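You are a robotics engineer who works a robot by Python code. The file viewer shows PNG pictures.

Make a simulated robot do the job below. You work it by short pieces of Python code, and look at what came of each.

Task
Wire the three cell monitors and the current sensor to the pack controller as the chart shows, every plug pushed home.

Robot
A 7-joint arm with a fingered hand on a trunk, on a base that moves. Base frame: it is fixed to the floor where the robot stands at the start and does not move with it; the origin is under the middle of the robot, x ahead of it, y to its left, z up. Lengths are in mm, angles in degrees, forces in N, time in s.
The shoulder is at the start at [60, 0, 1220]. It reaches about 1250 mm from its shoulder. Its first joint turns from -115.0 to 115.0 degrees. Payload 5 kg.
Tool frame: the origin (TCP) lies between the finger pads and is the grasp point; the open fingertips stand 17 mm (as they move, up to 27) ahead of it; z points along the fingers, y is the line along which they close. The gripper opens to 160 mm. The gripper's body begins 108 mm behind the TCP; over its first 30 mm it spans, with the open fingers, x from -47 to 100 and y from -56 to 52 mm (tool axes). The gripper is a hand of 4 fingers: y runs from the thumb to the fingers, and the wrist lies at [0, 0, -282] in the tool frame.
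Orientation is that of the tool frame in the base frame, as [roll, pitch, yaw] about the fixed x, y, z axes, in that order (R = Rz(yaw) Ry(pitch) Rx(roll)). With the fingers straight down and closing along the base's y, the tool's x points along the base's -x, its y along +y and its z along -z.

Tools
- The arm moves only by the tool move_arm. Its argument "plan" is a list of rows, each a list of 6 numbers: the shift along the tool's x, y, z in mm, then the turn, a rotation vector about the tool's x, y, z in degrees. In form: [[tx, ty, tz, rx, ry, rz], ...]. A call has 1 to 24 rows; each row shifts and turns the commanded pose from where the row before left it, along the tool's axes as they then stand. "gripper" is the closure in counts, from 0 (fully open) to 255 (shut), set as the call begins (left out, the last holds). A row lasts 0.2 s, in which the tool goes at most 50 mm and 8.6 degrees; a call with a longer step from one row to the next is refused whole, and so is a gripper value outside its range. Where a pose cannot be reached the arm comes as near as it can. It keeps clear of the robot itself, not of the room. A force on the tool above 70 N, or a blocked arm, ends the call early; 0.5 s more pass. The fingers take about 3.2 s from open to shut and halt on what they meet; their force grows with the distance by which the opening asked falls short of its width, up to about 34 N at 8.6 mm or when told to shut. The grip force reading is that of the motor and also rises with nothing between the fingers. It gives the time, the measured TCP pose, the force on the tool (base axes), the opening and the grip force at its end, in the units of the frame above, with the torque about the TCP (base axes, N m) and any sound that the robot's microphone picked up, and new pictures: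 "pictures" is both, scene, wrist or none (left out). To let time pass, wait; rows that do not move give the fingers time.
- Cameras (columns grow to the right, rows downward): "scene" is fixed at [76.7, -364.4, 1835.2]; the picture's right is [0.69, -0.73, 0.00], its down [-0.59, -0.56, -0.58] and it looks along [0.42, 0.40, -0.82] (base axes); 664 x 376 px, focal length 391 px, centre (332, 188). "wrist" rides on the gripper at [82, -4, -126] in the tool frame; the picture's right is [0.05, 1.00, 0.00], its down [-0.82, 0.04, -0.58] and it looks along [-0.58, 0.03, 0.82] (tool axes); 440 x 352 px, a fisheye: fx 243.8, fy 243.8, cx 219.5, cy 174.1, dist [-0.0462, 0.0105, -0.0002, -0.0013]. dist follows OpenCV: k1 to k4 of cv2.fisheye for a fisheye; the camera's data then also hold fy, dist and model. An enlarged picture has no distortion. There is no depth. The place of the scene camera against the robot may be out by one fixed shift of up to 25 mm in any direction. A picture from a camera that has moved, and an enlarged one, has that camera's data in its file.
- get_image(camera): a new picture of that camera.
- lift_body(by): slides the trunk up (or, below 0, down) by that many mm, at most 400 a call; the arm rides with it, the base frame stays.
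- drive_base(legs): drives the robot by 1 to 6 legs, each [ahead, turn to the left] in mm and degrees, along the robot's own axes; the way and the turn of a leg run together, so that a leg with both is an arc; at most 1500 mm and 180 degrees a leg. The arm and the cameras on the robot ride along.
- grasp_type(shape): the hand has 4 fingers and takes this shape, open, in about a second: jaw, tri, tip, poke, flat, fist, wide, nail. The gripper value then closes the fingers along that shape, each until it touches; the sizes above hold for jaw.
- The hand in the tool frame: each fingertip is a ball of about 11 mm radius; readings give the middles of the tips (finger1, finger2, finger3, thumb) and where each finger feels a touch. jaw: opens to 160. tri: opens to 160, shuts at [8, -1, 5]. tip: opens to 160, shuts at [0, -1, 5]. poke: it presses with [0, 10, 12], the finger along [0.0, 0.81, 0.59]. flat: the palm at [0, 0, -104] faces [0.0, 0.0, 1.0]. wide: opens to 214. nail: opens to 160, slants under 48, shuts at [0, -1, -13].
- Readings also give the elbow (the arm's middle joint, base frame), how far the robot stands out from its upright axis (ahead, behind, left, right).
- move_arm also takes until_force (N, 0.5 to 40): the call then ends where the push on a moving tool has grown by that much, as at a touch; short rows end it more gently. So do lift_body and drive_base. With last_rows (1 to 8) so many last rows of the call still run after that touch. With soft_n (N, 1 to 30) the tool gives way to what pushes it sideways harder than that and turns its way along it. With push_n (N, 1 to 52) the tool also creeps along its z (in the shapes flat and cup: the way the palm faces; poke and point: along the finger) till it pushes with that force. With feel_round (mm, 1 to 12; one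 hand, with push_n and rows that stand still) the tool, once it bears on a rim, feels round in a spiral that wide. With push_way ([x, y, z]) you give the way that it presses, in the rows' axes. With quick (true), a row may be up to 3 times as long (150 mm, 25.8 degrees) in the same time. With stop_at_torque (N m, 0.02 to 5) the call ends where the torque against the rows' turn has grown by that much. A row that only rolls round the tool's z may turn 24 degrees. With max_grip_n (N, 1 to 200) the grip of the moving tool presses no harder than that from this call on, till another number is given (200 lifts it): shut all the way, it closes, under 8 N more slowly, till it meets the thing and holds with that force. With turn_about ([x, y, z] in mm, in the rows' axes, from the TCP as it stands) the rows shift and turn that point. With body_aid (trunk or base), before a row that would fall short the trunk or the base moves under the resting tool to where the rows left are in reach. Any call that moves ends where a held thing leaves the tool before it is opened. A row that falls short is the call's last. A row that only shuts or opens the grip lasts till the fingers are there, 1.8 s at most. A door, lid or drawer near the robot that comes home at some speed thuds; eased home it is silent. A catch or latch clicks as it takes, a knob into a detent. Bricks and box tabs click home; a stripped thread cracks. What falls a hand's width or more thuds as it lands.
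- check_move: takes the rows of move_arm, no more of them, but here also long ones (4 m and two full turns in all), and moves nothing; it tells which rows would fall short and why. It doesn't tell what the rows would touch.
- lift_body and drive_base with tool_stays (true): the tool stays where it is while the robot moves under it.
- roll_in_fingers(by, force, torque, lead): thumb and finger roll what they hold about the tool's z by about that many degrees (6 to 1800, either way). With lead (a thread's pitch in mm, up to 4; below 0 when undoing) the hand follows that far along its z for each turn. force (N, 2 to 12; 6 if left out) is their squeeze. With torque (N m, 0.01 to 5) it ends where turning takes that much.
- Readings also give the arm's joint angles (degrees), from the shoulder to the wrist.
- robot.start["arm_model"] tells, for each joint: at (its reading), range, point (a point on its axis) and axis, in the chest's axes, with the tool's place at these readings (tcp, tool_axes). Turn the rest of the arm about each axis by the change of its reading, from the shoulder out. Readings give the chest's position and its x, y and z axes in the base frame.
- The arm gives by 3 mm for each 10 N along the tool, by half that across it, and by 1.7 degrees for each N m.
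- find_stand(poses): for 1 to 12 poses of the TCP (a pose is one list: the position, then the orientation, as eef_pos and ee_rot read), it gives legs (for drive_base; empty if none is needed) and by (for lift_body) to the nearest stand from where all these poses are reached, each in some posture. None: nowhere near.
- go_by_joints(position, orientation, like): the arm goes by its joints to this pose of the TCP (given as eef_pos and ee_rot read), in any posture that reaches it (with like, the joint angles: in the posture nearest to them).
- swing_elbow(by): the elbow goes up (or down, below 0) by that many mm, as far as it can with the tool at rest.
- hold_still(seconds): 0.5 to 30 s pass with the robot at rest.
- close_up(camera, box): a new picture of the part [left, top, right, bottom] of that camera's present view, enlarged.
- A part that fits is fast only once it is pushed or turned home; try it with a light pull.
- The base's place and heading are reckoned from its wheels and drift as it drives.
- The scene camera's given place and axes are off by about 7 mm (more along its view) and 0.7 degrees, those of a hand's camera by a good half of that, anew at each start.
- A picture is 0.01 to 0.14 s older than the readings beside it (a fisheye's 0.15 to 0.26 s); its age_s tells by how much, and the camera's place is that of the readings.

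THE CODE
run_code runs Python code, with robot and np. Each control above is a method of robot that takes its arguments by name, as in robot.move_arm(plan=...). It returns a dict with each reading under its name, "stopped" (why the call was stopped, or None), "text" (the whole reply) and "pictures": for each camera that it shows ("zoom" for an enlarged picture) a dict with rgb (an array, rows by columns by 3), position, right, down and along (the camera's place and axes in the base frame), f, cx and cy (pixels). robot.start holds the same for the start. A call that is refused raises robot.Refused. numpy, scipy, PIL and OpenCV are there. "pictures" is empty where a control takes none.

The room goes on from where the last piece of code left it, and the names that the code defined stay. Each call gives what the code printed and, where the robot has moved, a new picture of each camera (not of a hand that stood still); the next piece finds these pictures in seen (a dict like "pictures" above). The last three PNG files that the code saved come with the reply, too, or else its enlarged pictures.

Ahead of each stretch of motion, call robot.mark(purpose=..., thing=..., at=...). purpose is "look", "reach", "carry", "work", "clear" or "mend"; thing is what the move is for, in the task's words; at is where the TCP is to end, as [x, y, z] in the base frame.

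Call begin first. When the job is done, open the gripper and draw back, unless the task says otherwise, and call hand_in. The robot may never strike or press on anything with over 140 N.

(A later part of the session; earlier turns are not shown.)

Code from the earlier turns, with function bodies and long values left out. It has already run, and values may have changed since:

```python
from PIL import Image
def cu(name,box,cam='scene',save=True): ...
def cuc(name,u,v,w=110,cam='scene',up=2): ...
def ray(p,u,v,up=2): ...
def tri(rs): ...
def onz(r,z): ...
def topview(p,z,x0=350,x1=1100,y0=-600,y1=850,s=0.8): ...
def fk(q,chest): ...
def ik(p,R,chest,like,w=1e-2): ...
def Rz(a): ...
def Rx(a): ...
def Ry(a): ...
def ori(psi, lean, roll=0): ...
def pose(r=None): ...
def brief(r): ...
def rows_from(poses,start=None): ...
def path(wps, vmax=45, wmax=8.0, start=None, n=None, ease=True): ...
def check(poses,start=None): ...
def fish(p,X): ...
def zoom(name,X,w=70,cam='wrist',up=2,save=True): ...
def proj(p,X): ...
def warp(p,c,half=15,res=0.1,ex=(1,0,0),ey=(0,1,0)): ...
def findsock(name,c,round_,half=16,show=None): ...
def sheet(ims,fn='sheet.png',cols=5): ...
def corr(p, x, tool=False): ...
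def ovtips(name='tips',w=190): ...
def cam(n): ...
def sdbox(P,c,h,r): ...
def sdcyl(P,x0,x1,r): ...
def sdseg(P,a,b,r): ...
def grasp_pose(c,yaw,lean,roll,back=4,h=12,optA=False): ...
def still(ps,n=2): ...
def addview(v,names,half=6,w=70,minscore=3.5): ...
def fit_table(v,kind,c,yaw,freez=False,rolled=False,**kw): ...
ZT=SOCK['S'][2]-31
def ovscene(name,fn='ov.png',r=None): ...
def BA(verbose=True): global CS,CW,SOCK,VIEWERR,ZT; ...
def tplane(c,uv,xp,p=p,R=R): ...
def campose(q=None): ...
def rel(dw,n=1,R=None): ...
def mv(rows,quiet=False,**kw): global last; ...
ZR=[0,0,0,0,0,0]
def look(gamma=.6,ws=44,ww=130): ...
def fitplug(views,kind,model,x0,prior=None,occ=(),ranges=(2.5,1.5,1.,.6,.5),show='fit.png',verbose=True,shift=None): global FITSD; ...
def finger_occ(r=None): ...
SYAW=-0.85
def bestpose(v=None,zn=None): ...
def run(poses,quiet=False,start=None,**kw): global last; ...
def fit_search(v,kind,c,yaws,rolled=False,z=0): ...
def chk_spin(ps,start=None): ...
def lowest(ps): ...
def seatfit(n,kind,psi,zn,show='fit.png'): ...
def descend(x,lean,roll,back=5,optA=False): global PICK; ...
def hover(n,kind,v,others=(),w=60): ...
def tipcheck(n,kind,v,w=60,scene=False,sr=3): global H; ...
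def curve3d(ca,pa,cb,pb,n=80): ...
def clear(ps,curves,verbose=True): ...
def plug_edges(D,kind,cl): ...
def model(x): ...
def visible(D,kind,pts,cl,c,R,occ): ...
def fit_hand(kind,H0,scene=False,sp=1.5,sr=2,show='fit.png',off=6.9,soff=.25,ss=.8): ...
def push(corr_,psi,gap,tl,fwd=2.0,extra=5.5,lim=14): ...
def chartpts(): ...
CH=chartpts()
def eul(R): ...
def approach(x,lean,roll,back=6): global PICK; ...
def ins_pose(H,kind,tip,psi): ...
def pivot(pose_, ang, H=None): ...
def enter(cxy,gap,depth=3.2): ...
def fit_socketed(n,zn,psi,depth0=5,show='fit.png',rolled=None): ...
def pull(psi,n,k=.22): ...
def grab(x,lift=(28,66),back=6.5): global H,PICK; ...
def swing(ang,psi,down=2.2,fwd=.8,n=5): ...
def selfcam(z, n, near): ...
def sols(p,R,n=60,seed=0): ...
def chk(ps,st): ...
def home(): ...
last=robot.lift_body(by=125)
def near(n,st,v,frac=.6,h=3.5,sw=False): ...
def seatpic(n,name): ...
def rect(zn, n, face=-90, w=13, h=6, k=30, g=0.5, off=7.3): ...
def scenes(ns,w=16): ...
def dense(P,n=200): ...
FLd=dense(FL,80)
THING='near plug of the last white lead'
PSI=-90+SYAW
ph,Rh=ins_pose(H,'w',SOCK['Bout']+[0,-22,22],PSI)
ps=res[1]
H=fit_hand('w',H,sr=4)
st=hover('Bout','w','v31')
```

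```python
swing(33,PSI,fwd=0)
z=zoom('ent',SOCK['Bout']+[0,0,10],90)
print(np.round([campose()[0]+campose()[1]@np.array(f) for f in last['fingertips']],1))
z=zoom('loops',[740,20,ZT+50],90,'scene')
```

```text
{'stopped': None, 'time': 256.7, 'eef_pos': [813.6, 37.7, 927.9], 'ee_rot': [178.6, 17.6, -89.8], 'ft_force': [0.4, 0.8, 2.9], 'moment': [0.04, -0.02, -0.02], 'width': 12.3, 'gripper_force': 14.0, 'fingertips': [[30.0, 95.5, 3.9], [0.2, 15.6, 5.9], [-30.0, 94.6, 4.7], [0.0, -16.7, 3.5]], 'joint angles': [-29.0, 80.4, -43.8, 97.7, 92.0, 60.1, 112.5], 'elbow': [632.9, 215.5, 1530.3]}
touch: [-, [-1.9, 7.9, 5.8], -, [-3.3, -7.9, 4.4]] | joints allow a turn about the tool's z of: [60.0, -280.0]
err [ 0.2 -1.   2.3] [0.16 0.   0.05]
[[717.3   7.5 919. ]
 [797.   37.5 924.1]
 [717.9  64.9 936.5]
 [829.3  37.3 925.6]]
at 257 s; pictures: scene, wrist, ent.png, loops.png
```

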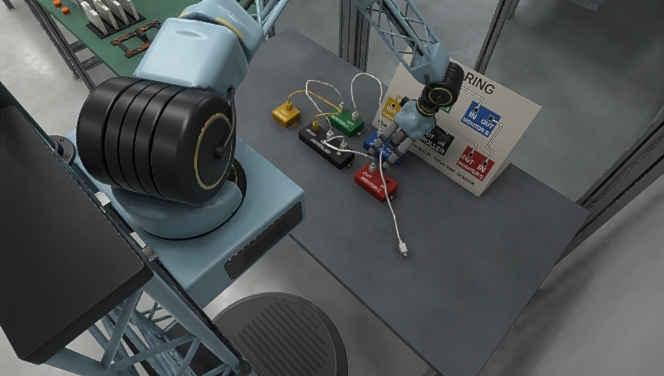

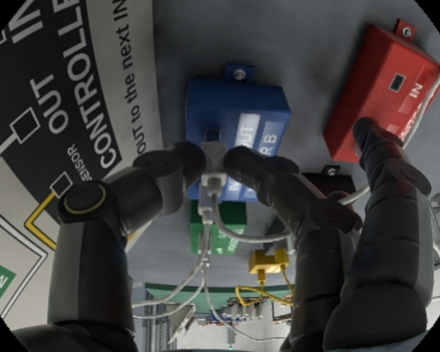

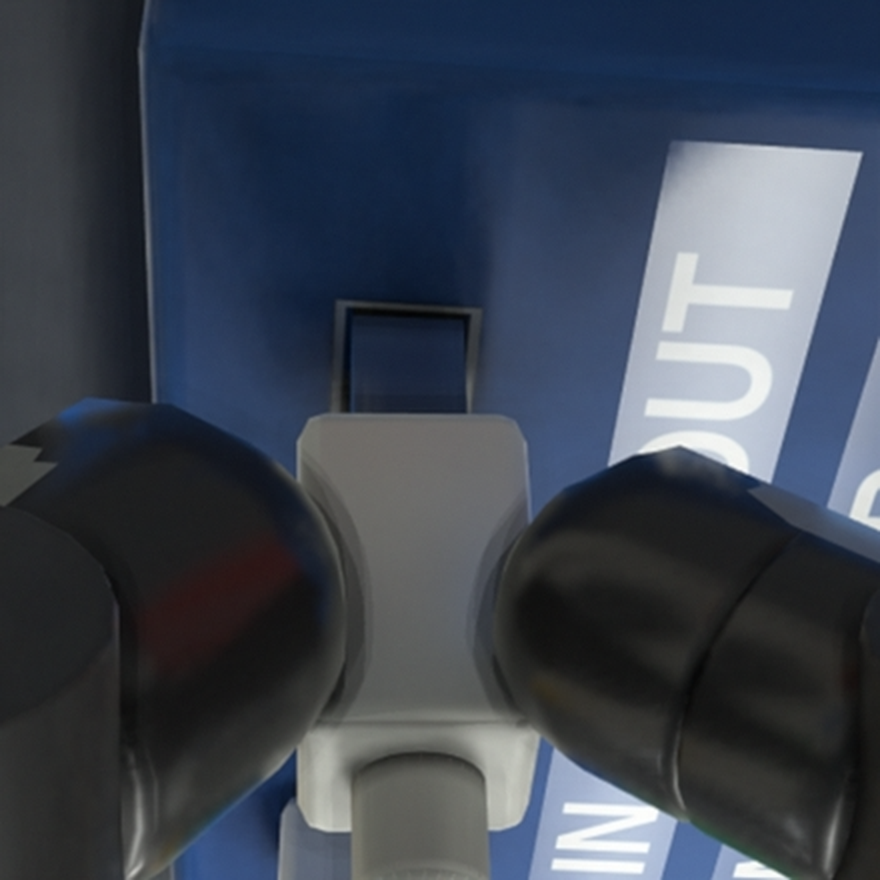

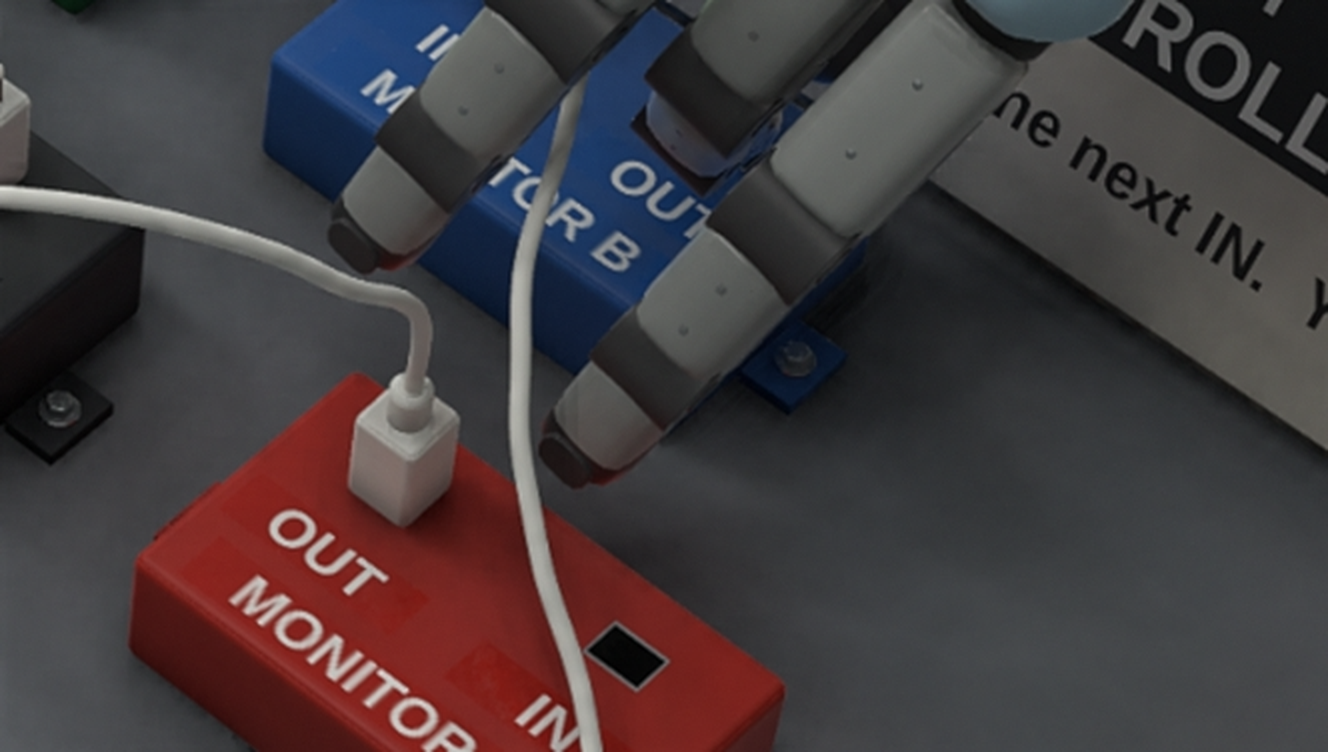

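```python
R=campose()[1]; p0=campose()[0]
mv(rel([0,.8,-16],8,R)+[ZR],until_force=15,gripper=255,max_grip_n=20); print('moved',campose()[0]-p0)
a=seatpic('Bout','k_a'); Image.fromarray(a).resize((880,880),Image.LANCZOS).save('ab.png')
```

```text
{'stopped': "stopped in row 9: the force on the tool changed by as much as was asked; the commanded pose now lies on the row's line, as far along as the tool got", 'time': 259.2, 'eef_pos': [814.0, 33.6, 918.2], 'ee_rot': [178.6, 17.6, -89.8], 'ft_force': [0.2, -1.9, 3.7], 'moment': [0.04, 0.02, 0.03], 'width': 12.3, 'gripper_force': 19.7, 'fingertips': [[30.0, 95.5, 3.9], [-0.1, 14.5, 4.8], [-29.5, 94.5, 3.5], [-0.2, -16.1, 3.2]], 'joint angles': [-28.6, 81.6, -43.8, 96.8, 92.6, 60.1, 112.4], 'elbow': [637.5, 212.6, 1520.8]}
touch: [-, [-3.7, 7.5, 6.0], -, [-3.7, -8.3, 4.4]] | joints allow a turn about the tool's z of: [60.0, -290.0] | heard: snap | stopped in row 9: the force on the tool changed by as much as was asked; the commanded pose now lies on the row's line, as far along as the tool got
moved [  1.66  -2.01 -11.77]
at 259 s; pictures: scene, wrist, ab.png
```

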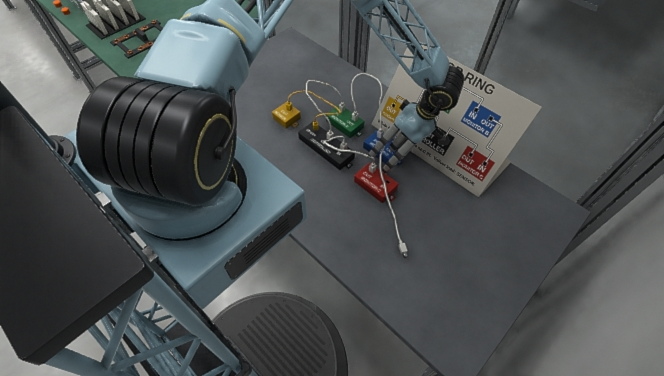

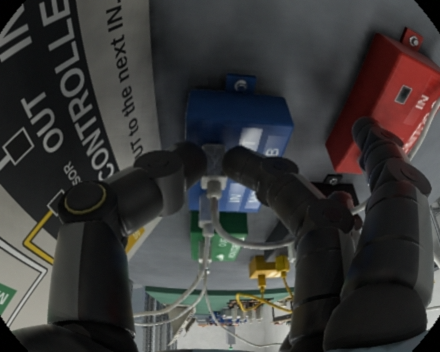

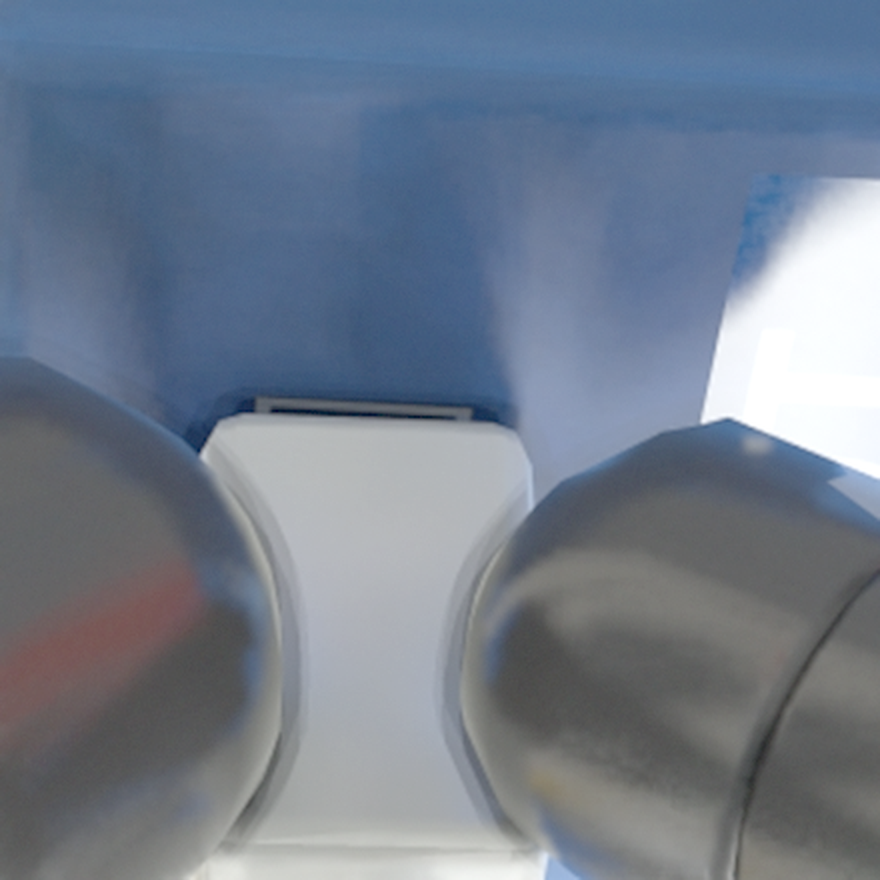

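```python
R=campose()[1]; p0=campose()[0]
mv(rel([0,-.4,2.6],3,R)+[ZR]*2); print('moved',campose()[0]-p0)
b=seatpic('Bout','k_b'); Image.fromarray(np.hstack([a,b])).resize((1760,880),Image.LANCZOS).save('ab.png')
```

```text
{'stopped': None, 'time': 260.2, 'eef_pos': [813.9, 33.4, 918.7], 'ee_rot': [178.4, 17.5, -89.8], 'ft_force': [0.4, -2.6, -2.0], 'moment': [0.01, 0.0, 0.01], 'width': 11.9, 'gripper_force': 20.2, 'fingertips': [[30.0, 95.5, 3.9], [0.2, 13.9, 5.1], [-29.5, 94.5, 3.5], [-0.2, -16.1, 3.2]], 'joint angles': [-28.7, 81.5, -43.8, 96.8, 92.5, 60.0, 112.4], 'elbow': [637.5, 212.6, 1520.8]}
mean force: [0.36, -2.27, -1.5] | touch: [-, [-3.9, 7.8, 5.5], -, [-3.5, -7.4, 4.7]] | joints allow a turn about the tool's z of: [60.0, -290.0]
moved [-0.52 -0.49  1.6 ]
at 260 s; pictures: scene, wrist, ab.png
```

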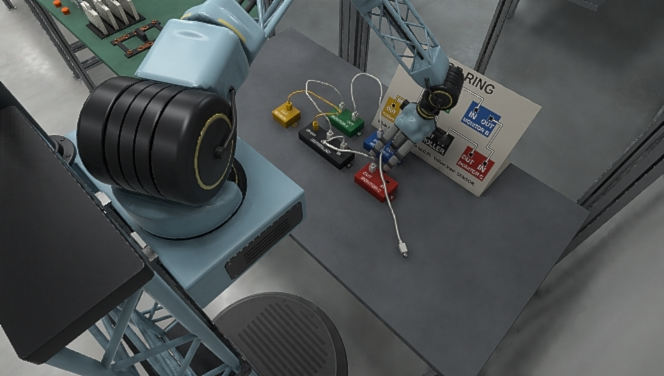

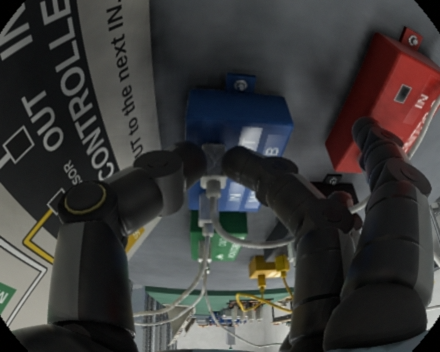

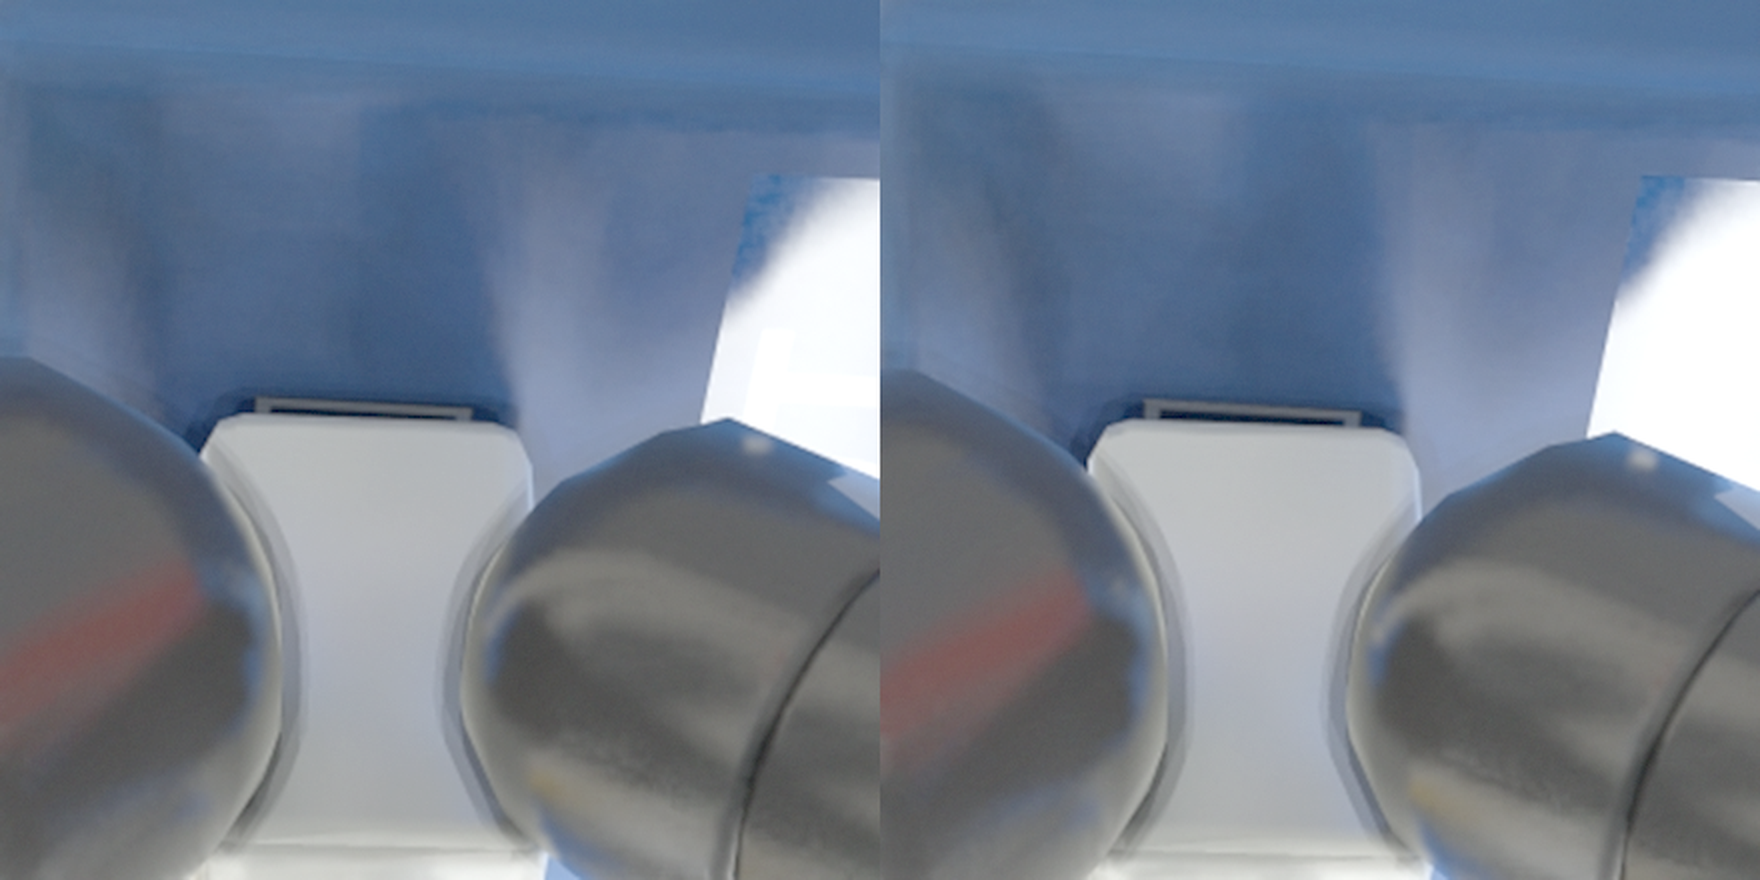

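```python
robot.mark(purpose='clear',thing='white plug in B OUT',at=(pose()[0]+[15,-50,60]).tolist())
mv([ZR]*3,gripper=213)
print(np.round([campose()[0]+campose()[1]@np.array(f) for f in last['fingertips']],1))
z=zoom('loops',[740,20,ZT+50],90,'scene')
z=zoom('fs',[575,-195,ZT+8],60,'scene')
```

```text
{'stopped': None, 'time': 261.9, 'eef_pos': [813.9, 35.8, 920.6], 'ee_rot': [178.5, 17.6, -89.9], 'ft_force': [0.1, 0.0, -0.6], 'moment': [0.02, 0.01, 0.02], 'width': 25.7, 'gripper_force': 0.0, 'fingertips': [[29.7, 125.4, -15.3], [0.4, 24.5, 6.8], [-30.2, 124.5, -14.0], [-0.6, -26.0, 4.5]], 'joint angles': [-28.7, 81.4, -43.8, 96.9, 92.5, 60.0, 112.5], 'elbow': [634.0, 214.2, 1518.2]}
mean force: [-0.52, -2.66, 0.03] | joints allow a turn about the tool's z of: [60.0, -290.0]
[[689.7  -0.2 927.8]
 [789.8  35.6 912.8]
 [690.4  57.3 944.6]
 [840.3  36.4 914. ]]
at 262 s; pictures: scene, wrist, loops.png, fs.png
```

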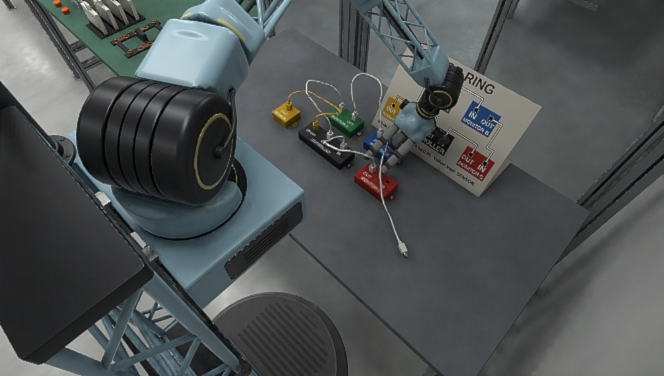

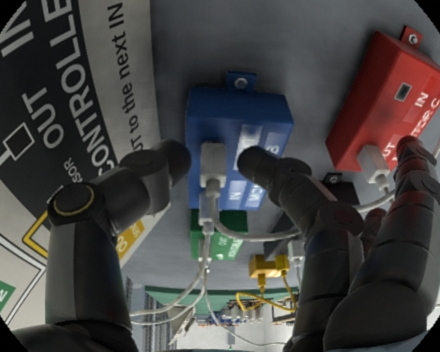

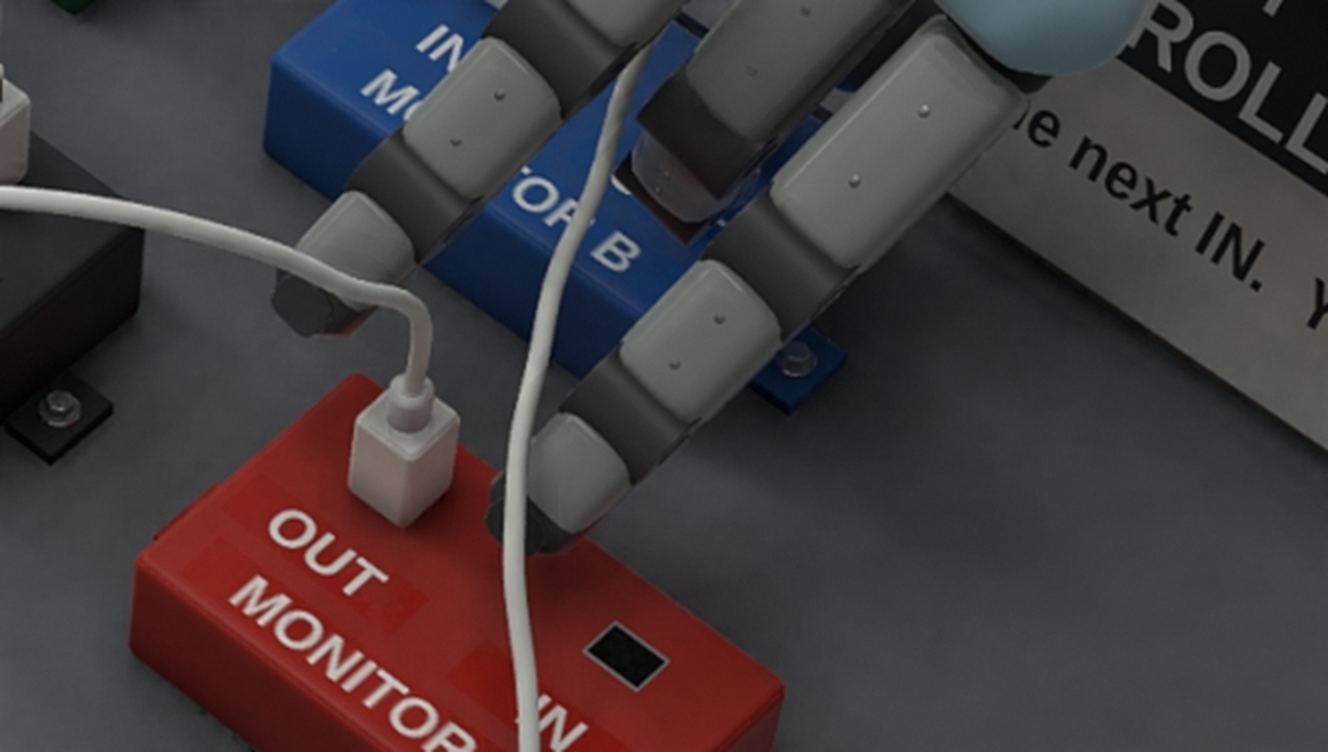

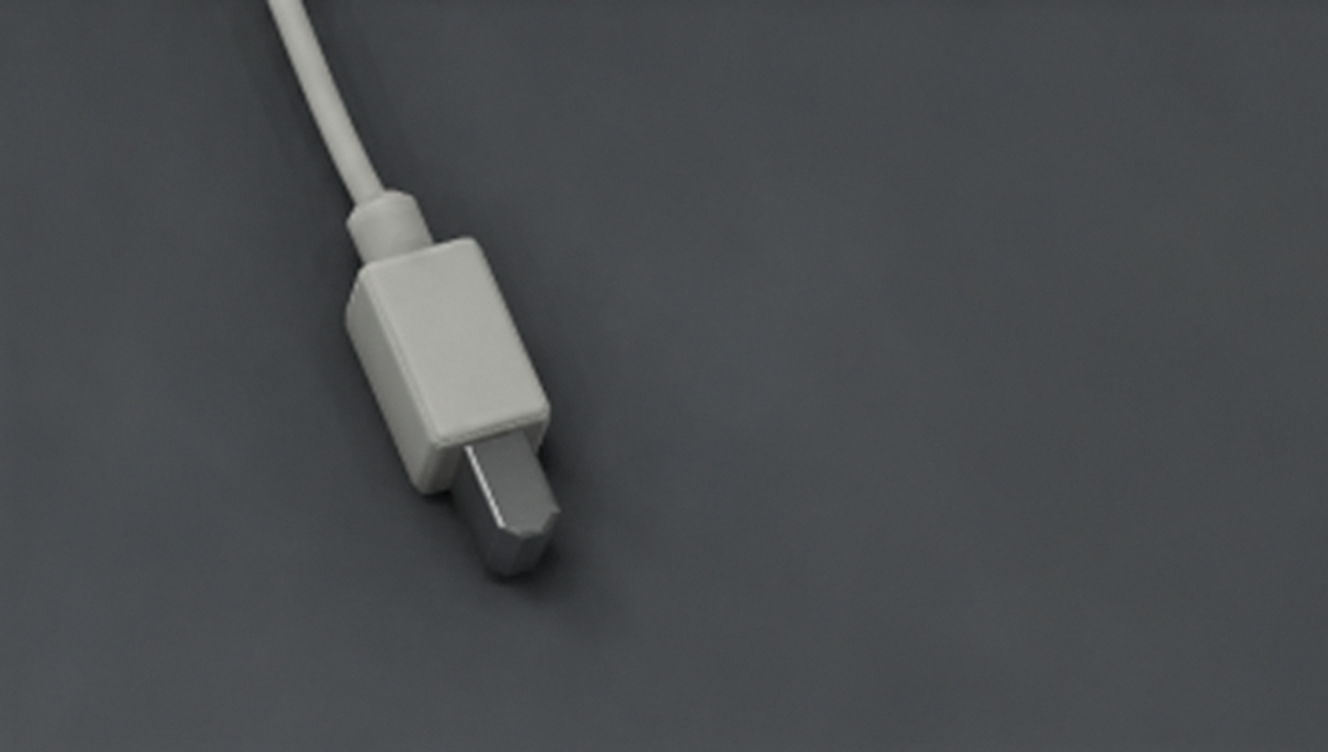

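```python
c0=onz(ray(cam('fs'),455,340),ZT+15); xQ=fit_table(['fs'],'w',c0,-116,rolled=False,show='fb.png')
THING='free plug of the white lead from B OUT'; DEST=(SOCK['Cin']+[0,0,25]).tolist(); ROLLED=False
st=campose(); p,R=st
pg,Rg=grasp_pose(xQ,xQ[2],41,2.5,back=6.5,h=15); pre=pg+Rz(xQ[2])@[-8,0,55]
BC=dense([[813.7,46,930],[808,52,955],[780,52,962],[735,35,955],[695,0,942],[655,-55,900],[615,-105,868],[585,-150,865],[570,-175,868]],80)
ps1=[(p+[3,-7,2],R),(p+[13,-10.5,6],R),(p+[26,-17,14],R),(p+[32,-42,30],R)]
wps=[(p+[15,-110,62],ori(-93,-10,0)),(np.array([700,-165,1000]),ori(-102,15,0)),(np.array([590,-178,972]),ori(-113,37,2)),(pre,Rg)]
ps=ps1+path(wps,vmax=42,start=ps1[-1],ease=False); chk_spin(ps,st); clear(ps,[BC]); clear(ps,[FLd]); clear(ps,[CH]); t=chk(ps+[(pg,Rg)],st); print(t)
```

```text
n 89 med err mm 0.17;['fs'] [ 563.93 -184.52 -120.04   -0.  ] z 868.4372358838618
rows 14 sum turn [-9.47 57.93 26.52] max 41.4 7.9
4/4(872) -1/4(876) -10/3(884) 8/3(900) 37/3(919) 59/3(935) 70/3(945) 80/3(952) 93/3(958) 104/3(962) 107/3(962) 99/14(956) 84/14(939) 50/14(903)
18/4(872) 27/4(876) 41/4(884) 52/3(900) 65/3(919) 82/3(935) 97/3(945) 111/4(952) 125/4(958) 131/5(962) 130/5(962) 117/13(956) 96/13(939) 63/13(903)
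19/11(872) 12/11(876) 6/11(884) 9/11(900) 25/11(919) 45/11(935) 71/11(945) 101/11(952) 133/11(958) 164/11(962) 191/11(962) 214/11(956) 226/11(939) 219/11(903)
every row is in reach
at 262 s; pictures: scene, wrist, fb.png
```

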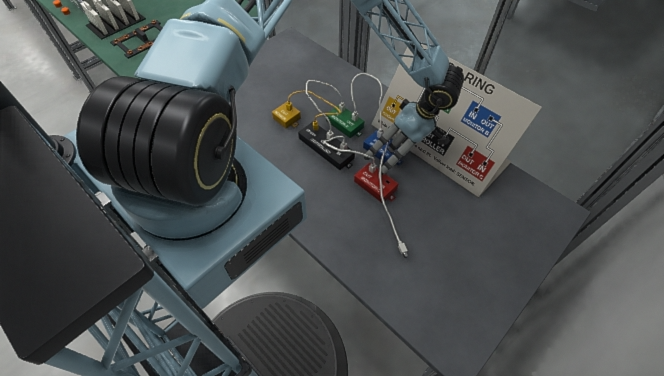

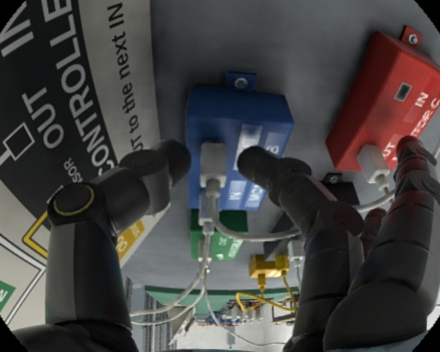

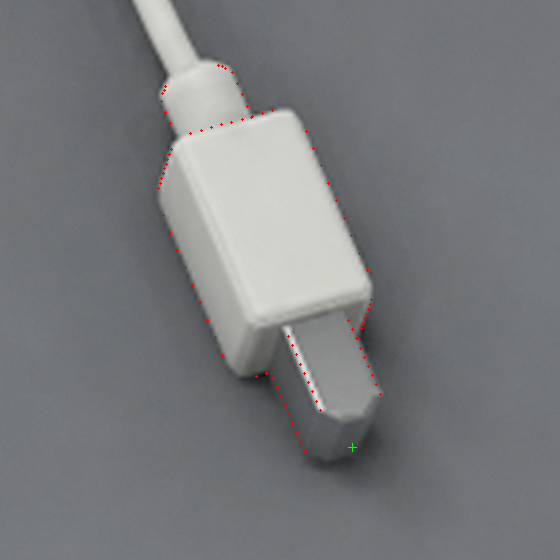

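```python
ps1=[(p+[3,-7,2],R),(p+[11,-10.5,7],R),(p+[18,-19,20],R),(p+[21,-42,45],R)]
wps=[(p+[8,-110,72],ori(-93,-10,0)),(np.array([700,-165,1003]),ori(-102,15,0)),(np.array([590,-178,972]),ori(-113,37,2)),(pre,Rg)]
ps=ps1+path(wps,vmax=42,start=ps1[-1],ease=False); clear(ps,[BC]); clear(ps,[CH]); t=chk(ps+[(pg,Rg)],st); print(t); assert 'every row' in t
robot.mark(purpose='reach',thing=THING,at=pg.tolist())
run(still(ps,2),start=st,gripper=207)
z=zoom('fs',[xQ[0],xQ[1],ZT+8],50,'scene')
z=zoom('pk0',[xQ[0],xQ[1],ZT+8],100)
```

```text
4/4(872) 0/4(877) -7/3(890) 9/3(915) 40/3(932) 62/3(945) 74/3(952) 85/3(957) 97/3(962) 107/3(966) 109/3(964) 99/14(957) 84/14(938) 50/14(903)
19/11(872) 14/11(877) 16/11(890) 26/11(915) 40/11(932) 56/11(945) 79/11(952) 107/11(957) 138/11(962) 168/11(966) 194/11(964) 216/11(957) 226/11(938) 219/11(903)
every row is in reach
{'stopped': None, 'time': 265.5, 'eef_pos': [570.6, -166.4, 934.7], 'ee_rot': [177.0, -40.8, -118.0], 'ft_force': [0.6, 0.1, -0.2], 'moment': [-0.03, 0.0, 0.0], 'width': 29.3, 'gripper_force': 0.1, 'fingertips': [[29.7, 125.4, -15.3], [-0.1, 26.2, 6.5], [-30.7, 123.0, -13.2], [0.5, -28.0, 3.8]], 'joint angles': [-52.7, 100.7, -55.4, 115.3, 71.9, 45.8, 163.9], 'elbow': [505.7, 361.8, 1359.1]}
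mean force: [-0.19, 0.12, -0.83] | joints allow a turn about the tool's z of: [0.0, -360.0]
err [-4.4  0.4 -0.7] [ 0.14 -0.19  0.02]
at 266 s; pictures: scene, wrist, fs.png, pk0.png
```

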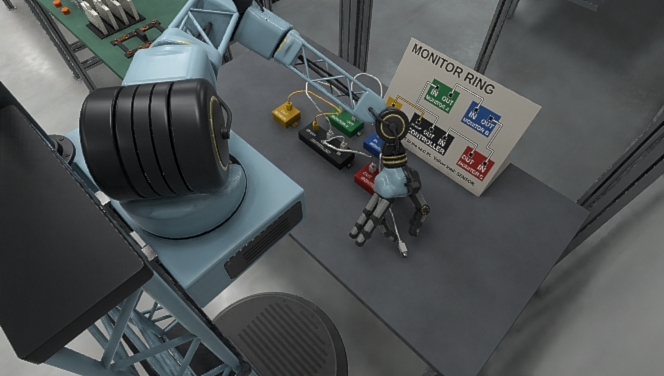

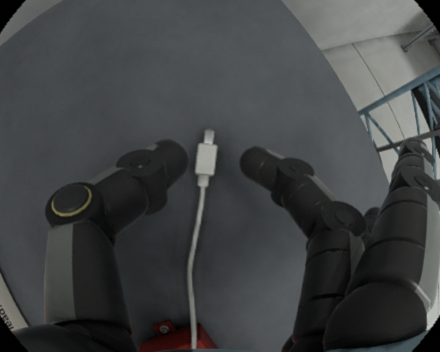

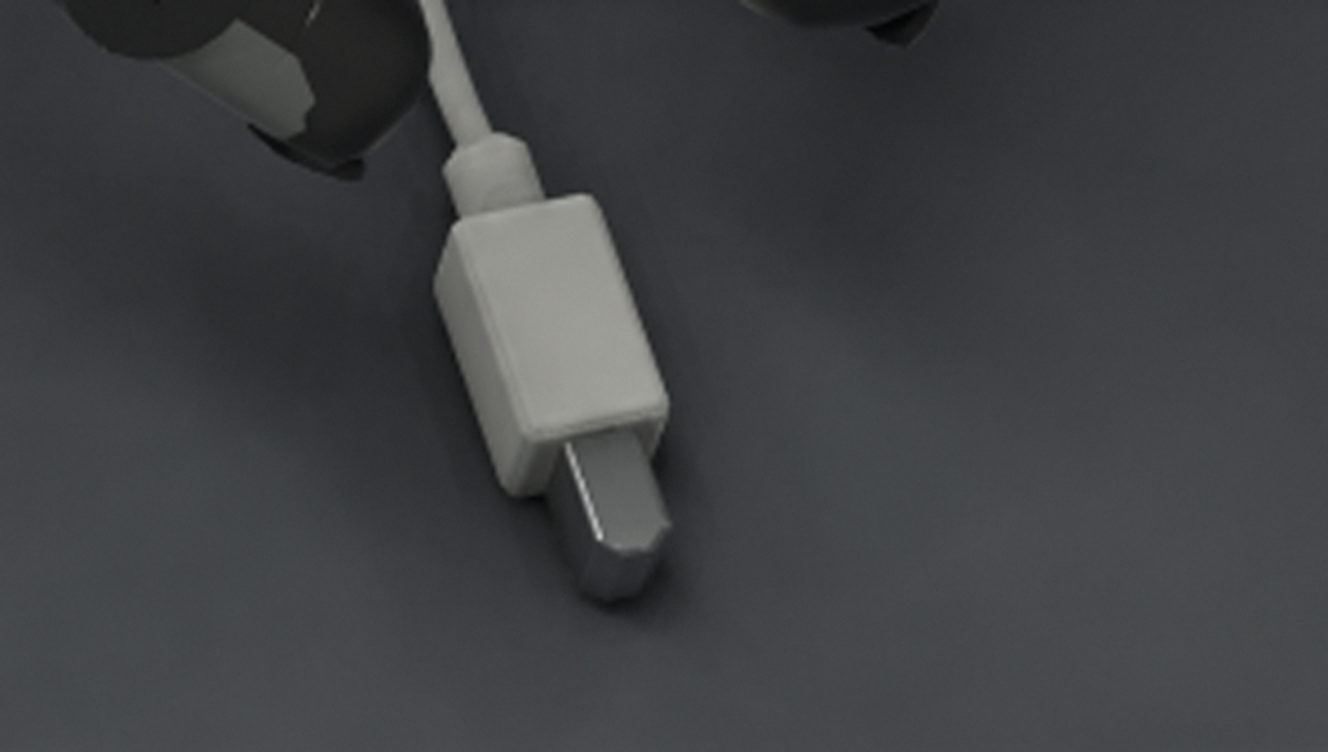

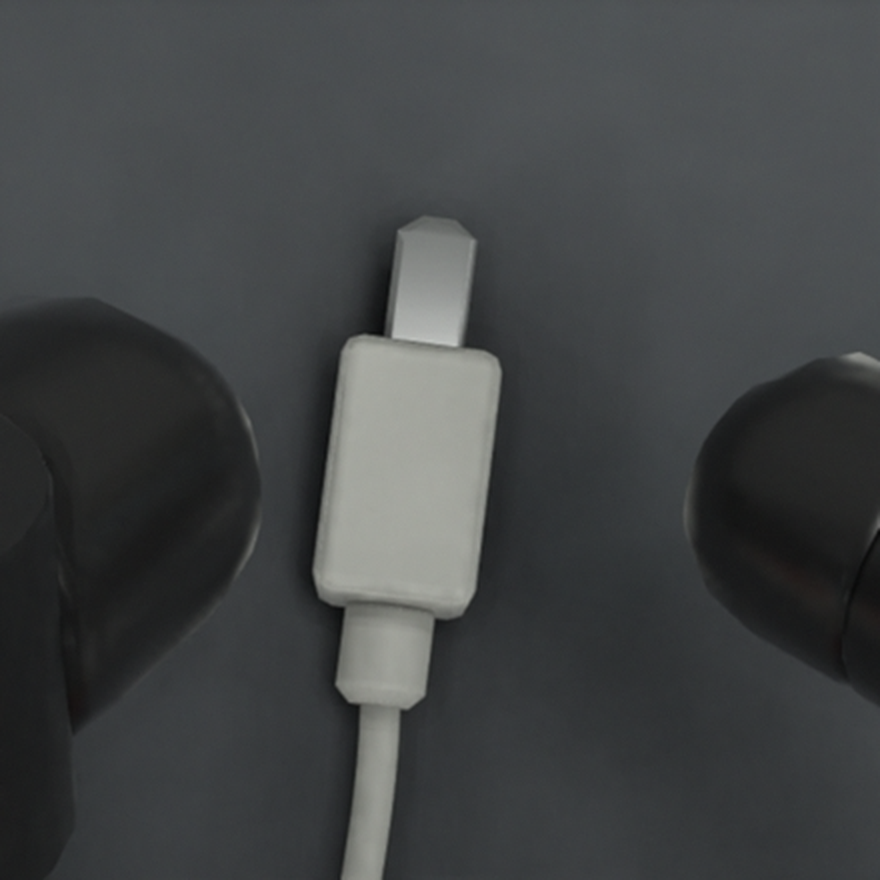

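```python
xs=fit_table(['fs'],'w',xQ,xQ[2],rolled=False,show=None); xw=fit_table(['pk0'],'w',xs,xs[2],rolled=False,show=None)
xQ=(xs+xw)/2; st=campose(); pg,Rg=grasp_pose(xQ,xQ[2],41,2.5,back=6.5,h=15)
t=chk(path([(pg+[0,0,10],Rg),(pg-[0,0,5],Rg)],start=st),st); print(t); assert 'every row' in t
xQ=descend(xQ,41,2.5,6.5)
```

```text
n 86 med err mm 0.16;['fs'] [ 564.83 -183.65 -124.01   -0.  ] z 868.4368429684046
 n 83 med err mm 0.10;['pk0'] [ 564.86 -182.75 -123.83   -0.01] z 868.4304636313852
every row is in reach
{'stopped': "stopped in row 13: the force on the tool changed by as much as was asked; the commanded pose now lies on the row's line, as far along as the tool got", 'time': 268.7, 'eef_pos': [575.0, -174.1, 879.4], 'ee_rot': [176.9, -41.1, -121.9], 'ft_force': [0.5, 0.4, 1.6], 'moment': [0.0, -0.04, 0.01], 'width': 29.3, 'gripper_force': 0.0, 'fingertips': [[29.7, 125.4, -15.3], [-0.1, 26.2, 6.5], [-30.7, 123.0, -13.2], [-0.3, -27.0, 3.2]], 'joint angles': [-48.4, 103.4, -52.4, 108.2, 68.9, 45.5, 172.1], 'elbow': [528.6, 336.9, 1337.1]}
touch: [-, -, -, [-7.5, -30.9, 18.4]] | joints allow a turn about the tool's z of: [0.0, -360.0] | stopped in row 13: the force on the tool changed by as much as was asked; the commanded pose now lies on the row's line, as far along as the tool got
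err [4.2 2.  6.3] [-0.2  -0.08 -0.13]
pinch height 15.346566621320449
 n 90 med err mm 0.08;['pk'] [ 565.61 -181.33 -124.18   -0.01] z 868.4283571722482
pinch rel plug [-8.5   2.75  7.6 ]
at 269 s; pictures: scene, wrist, fit.png
```

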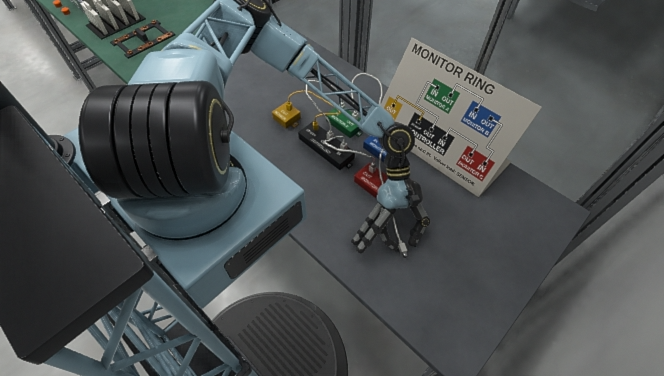

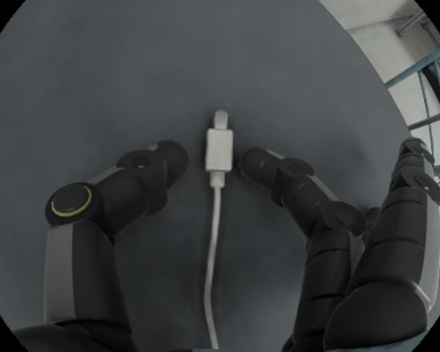

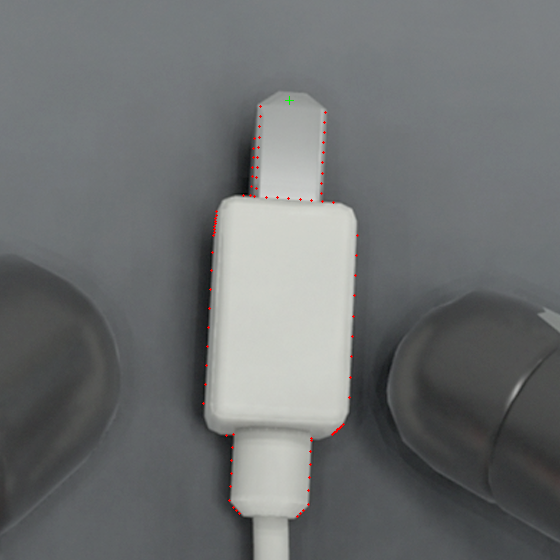

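```python
grab(xQ,lift=(26,60),back=6.8)
PSI=-90+SYAW; st=campose(); p,R=st
ph,Rh=ins_pose(H,'w',SOCK['Cin']+[0,-24,22],PSI); print(ph,eul(Rh))
wps=[(np.array([650,-135,985]),ori(-110,10,0)),(np.array([690,-95,990]),ori(-96,-30,0)),(ph,Rh)]
ps=path(wps,vmax=42,start=st); print(len(ps),chk(ps+[ins_pose(H,'w',SOCK['Cin']+[0,0,-14],PSI)],st)[:170])
chk_spin(ps,st); clear(ps,[FLd]); clear(ps,[CH])
```

```text
{'stopped': None, 'time': 269.8, 'eef_pos': [571.2, -174.4, 880.5], 'ee_rot': [176.9, -41.0, -122.0], 'ft_force': [-0.3, -0.2, -0.4], 'moment': [0.02, 0.03, 0.01], 'width': 12.3, 'gripper_force': 5.4, 'fingertips': [[30.4, 123.9, -13.5], [-0.1, 15.1, 6.6], [-30.9, 121.6, -12.1], [-0.1, -19.9, 4.1]], 'joint angles': [-48.4, 103.2, -52.1, 108.8, 69.2, 45.1, 171.7], 'elbow': [526.4, 336.7, 1335.3]}
mean force: [-0.22, -0.21, 0.66] | touch: [-, [-0.2, 7.1, 5.8], -, [-0.7, -9.7, 4.5]] | joints allow a turn about the tool's z of: [0.0, -360.0]
{'stopped': None, 'time': 271.6, 'eef_pos': [586.5, -153.0, 947.2], 'ee_rot': [176.9, -41.0, -122.0], 'ft_force': [1.1, 0.3, 0.2], 'moment': [0.02, 0.01, 0.0], 'width': 12.8, 'gripper_force': 6.0, 'fingertips': [[30.2, 103.3, 2.1], [-0.1, 15.1, 6.6], [-31.1, 104.7, 0.6], [-0.1, -19.9, 4.1]], 'joint angles': [-51.2, 97.9, -56.2, 112.9, 65.2, 48.6, 171.4], 'elbow': [516.8, 359.9, 1387.6]}
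touch: [-, [-0.2, 7.2, 6.1], -, [0.3, -9.6, 4.3]] | joints allow a turn about the tool's z of: [0.0, -360.0]
 n 59 med err mm 0.06;
 dx [-0.62 -1.17 -1.79  0.47 -1.37 -1.03  0.    0.   -1.04]
 pinch in plug frame [-5.42 -1.22  7.04] axis in tool [ 0.74 -0.02  0.68] angle from z 47.5 y in tool [ 0.01 -1.   -0.04]
[691.57 -57.9  951.81] [178.58108633987396, 47.49487124965575, -89.91421678707196]
13 every row is in reach
rows 13 sum turn [  0.65 -87.87 -30.91] max 26.5 7.9
73/13(924) 90/13(936) 98/5(942) 103/5(945) 108/5(944) 110/4(943) 108/3(942) 102/3(941) 96/3(940) 91/3(940) 86/3(931) 82/3(912) 75/14(904)
211/11(924) 207/11(936) 202/11(942) 199/11(945) 194/11(944) 187/11(943) 179/11(942) 173/11(941) 167/11(940) 164/11(940) 155/11(931) 140/11(912) 134/11(904)
at 272 s; pictures: scene, wrist, fit.png
```

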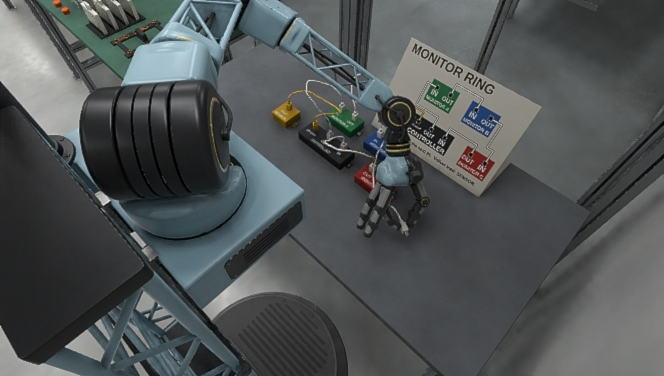

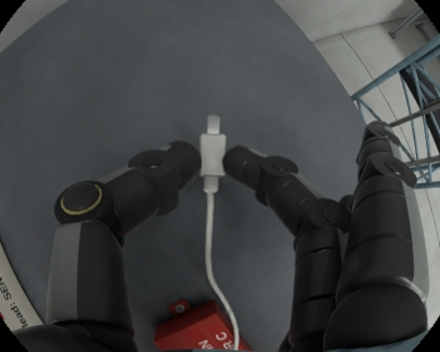

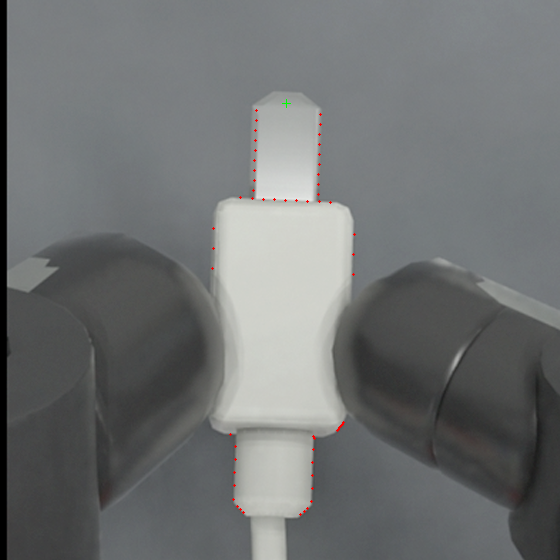

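```python
robot.mark(purpose='carry',thing=THING,at=ph.tolist())
run(still(ps,2),start=st)
H=fit_hand('w',H,sr=4)
st=hover('Cin','w','v33')
z=zoom('loops',[730,40,ZT+80],150,'scene')
```

```text
{'stopped': None, 'time': 275.0, 'eef_pos': [691.4, -57.5, 952.5], 'ee_rot': [178.6, 47.8, -90.0], 'ft_force': [-0.5, 0.0, 0.6], 'moment': [0.0, 0.0, -0.03], 'width': 11.8, 'gripper_force': 6.2, 'fingertips': [[30.2, 103.3, 2.1], [-0.1, 15.1, 6.6], [-29.6, 94.9, 5.0], [-0.1, -19.9, 4.1]], 'joint angles': [-2.3, 80.0, -34.7, 102.9, 85.1, 81.6, 86.8], 'elbow': [681.2, -4.7, 1523.8]}
mean force: [0.03, -0.23, -0.08] | touch: [-, [0.1, 6.5, 5.8], -, [-1.1, -8.3, 5.3]] | joints allow a turn about the tool's z of: [80.0, -260.0]
err [-1.7 -0.2  1. ] [0.17 0.08 0.04]
 n 63 med err mm 0.11;
 dx [ 0.31 -0.06  0.18  0.06 -2.49 -0.09 -0.    0.   -0.77]
 pinch in plug frame [-5.76 -1.27  6.95] axis in tool [ 0.71 -0.02  0.71] angle from z 45.0 y in tool [ 0.01 -1.   -0.04]
tmp [692.87 -25.48 894.24] th -0.0 size 9.80 13.60 score 4.9
tip rel [ -1.8  -22.32  23.73] axis [-0.    0.05 -1.  ] plug y [ 1.   -0.01 -0.  ] viewerr [ 0.02  0.52  0.16 -0.05  0.   -0.  ]
at 275 s; pictures: scene, wrist, fit.png, socks.png, loops.png
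```

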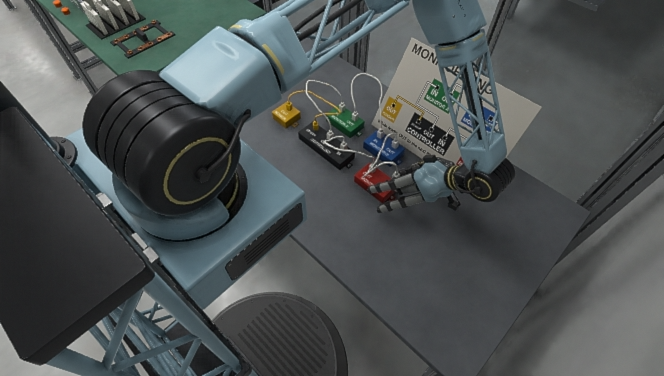

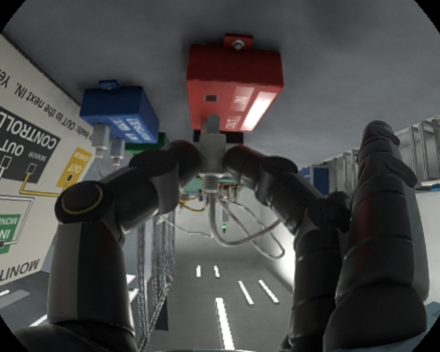

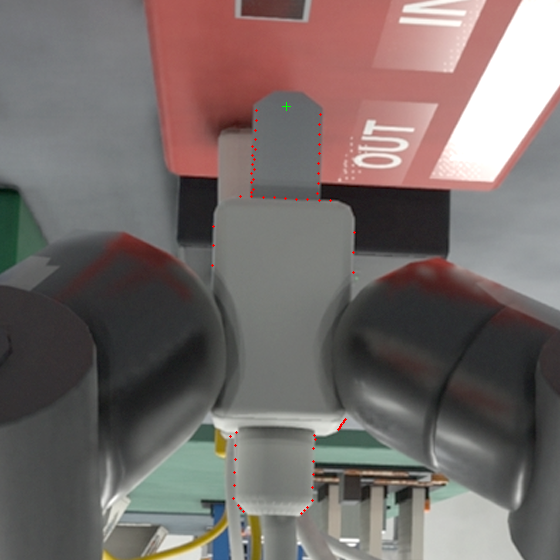

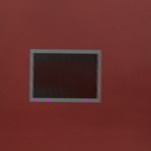

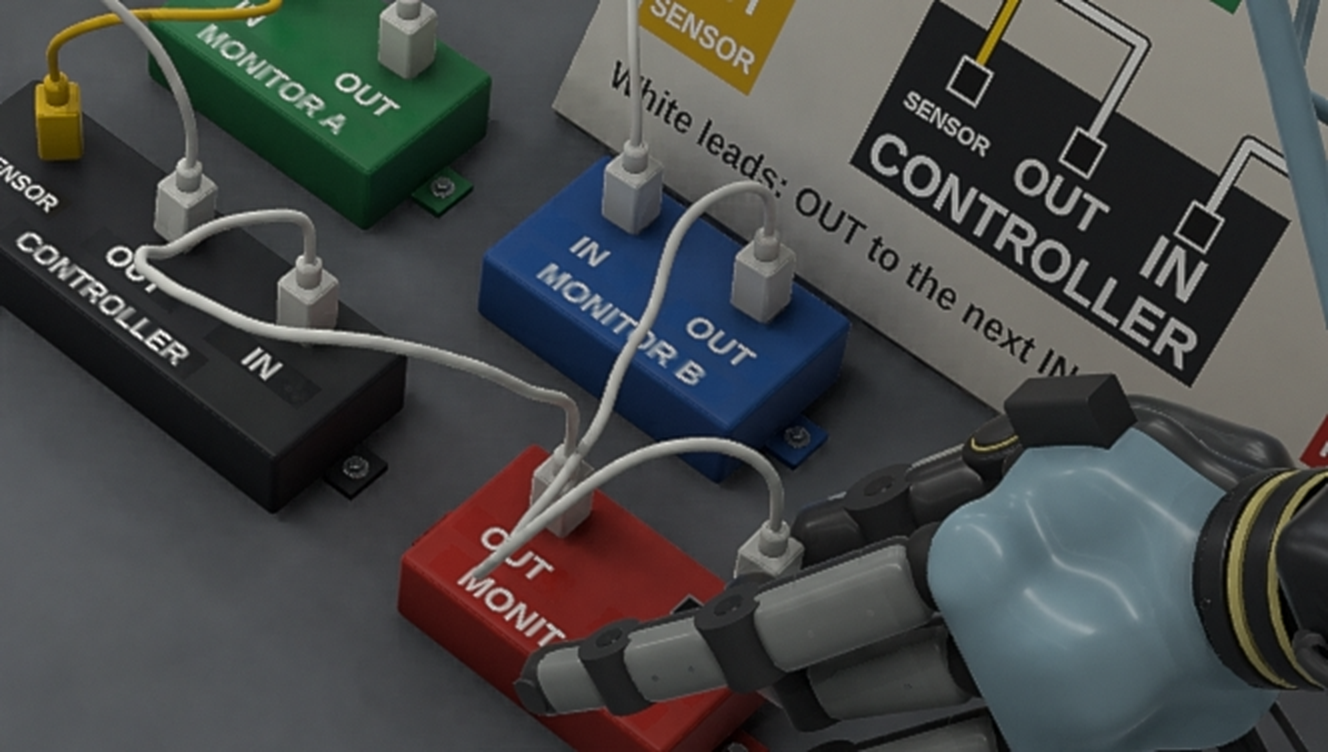

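```python
Hs=H; piv=np.array([0,0,4.6])
def rotH(H,a):
    dR=Ry(a); return piv+dR@(H[0]-piv),dR@H[1]
H1=fit_hand('w',rotH(Hs,6),sr=3,show='fa.png')
H2=fit_hand('w',rotH(Hs,4),scene=True,sr=3,show='fb.png')
```

```text
n 65 med err mm 0.06;
 dx [-0.65  0.09 -0.56  0.1   0.58 -0.02  0.    0.   -0.13]
 pinch in plug frame [-4.9  -1.19  6.91] axis in tool [ 0.78 -0.02  0.62] angle from z 51.6 y in tool [ 0.01 -1.   -0.04]
 n 66 med err mm 0.10; n 33 med err mm 0.10;
 dx [-0.49  0.1  -0.44  0.08  0.98 -0.04  0.78 -0.49 -0.29]
 pinch in plug frame [-5.11 -1.18  6.93] axis in tool [ 0.77 -0.02  0.64] angle from z 50.0 y in tool [ 0.01 -1.   -0.04]
at 275 s; pictures: fa.png, fb.png
```

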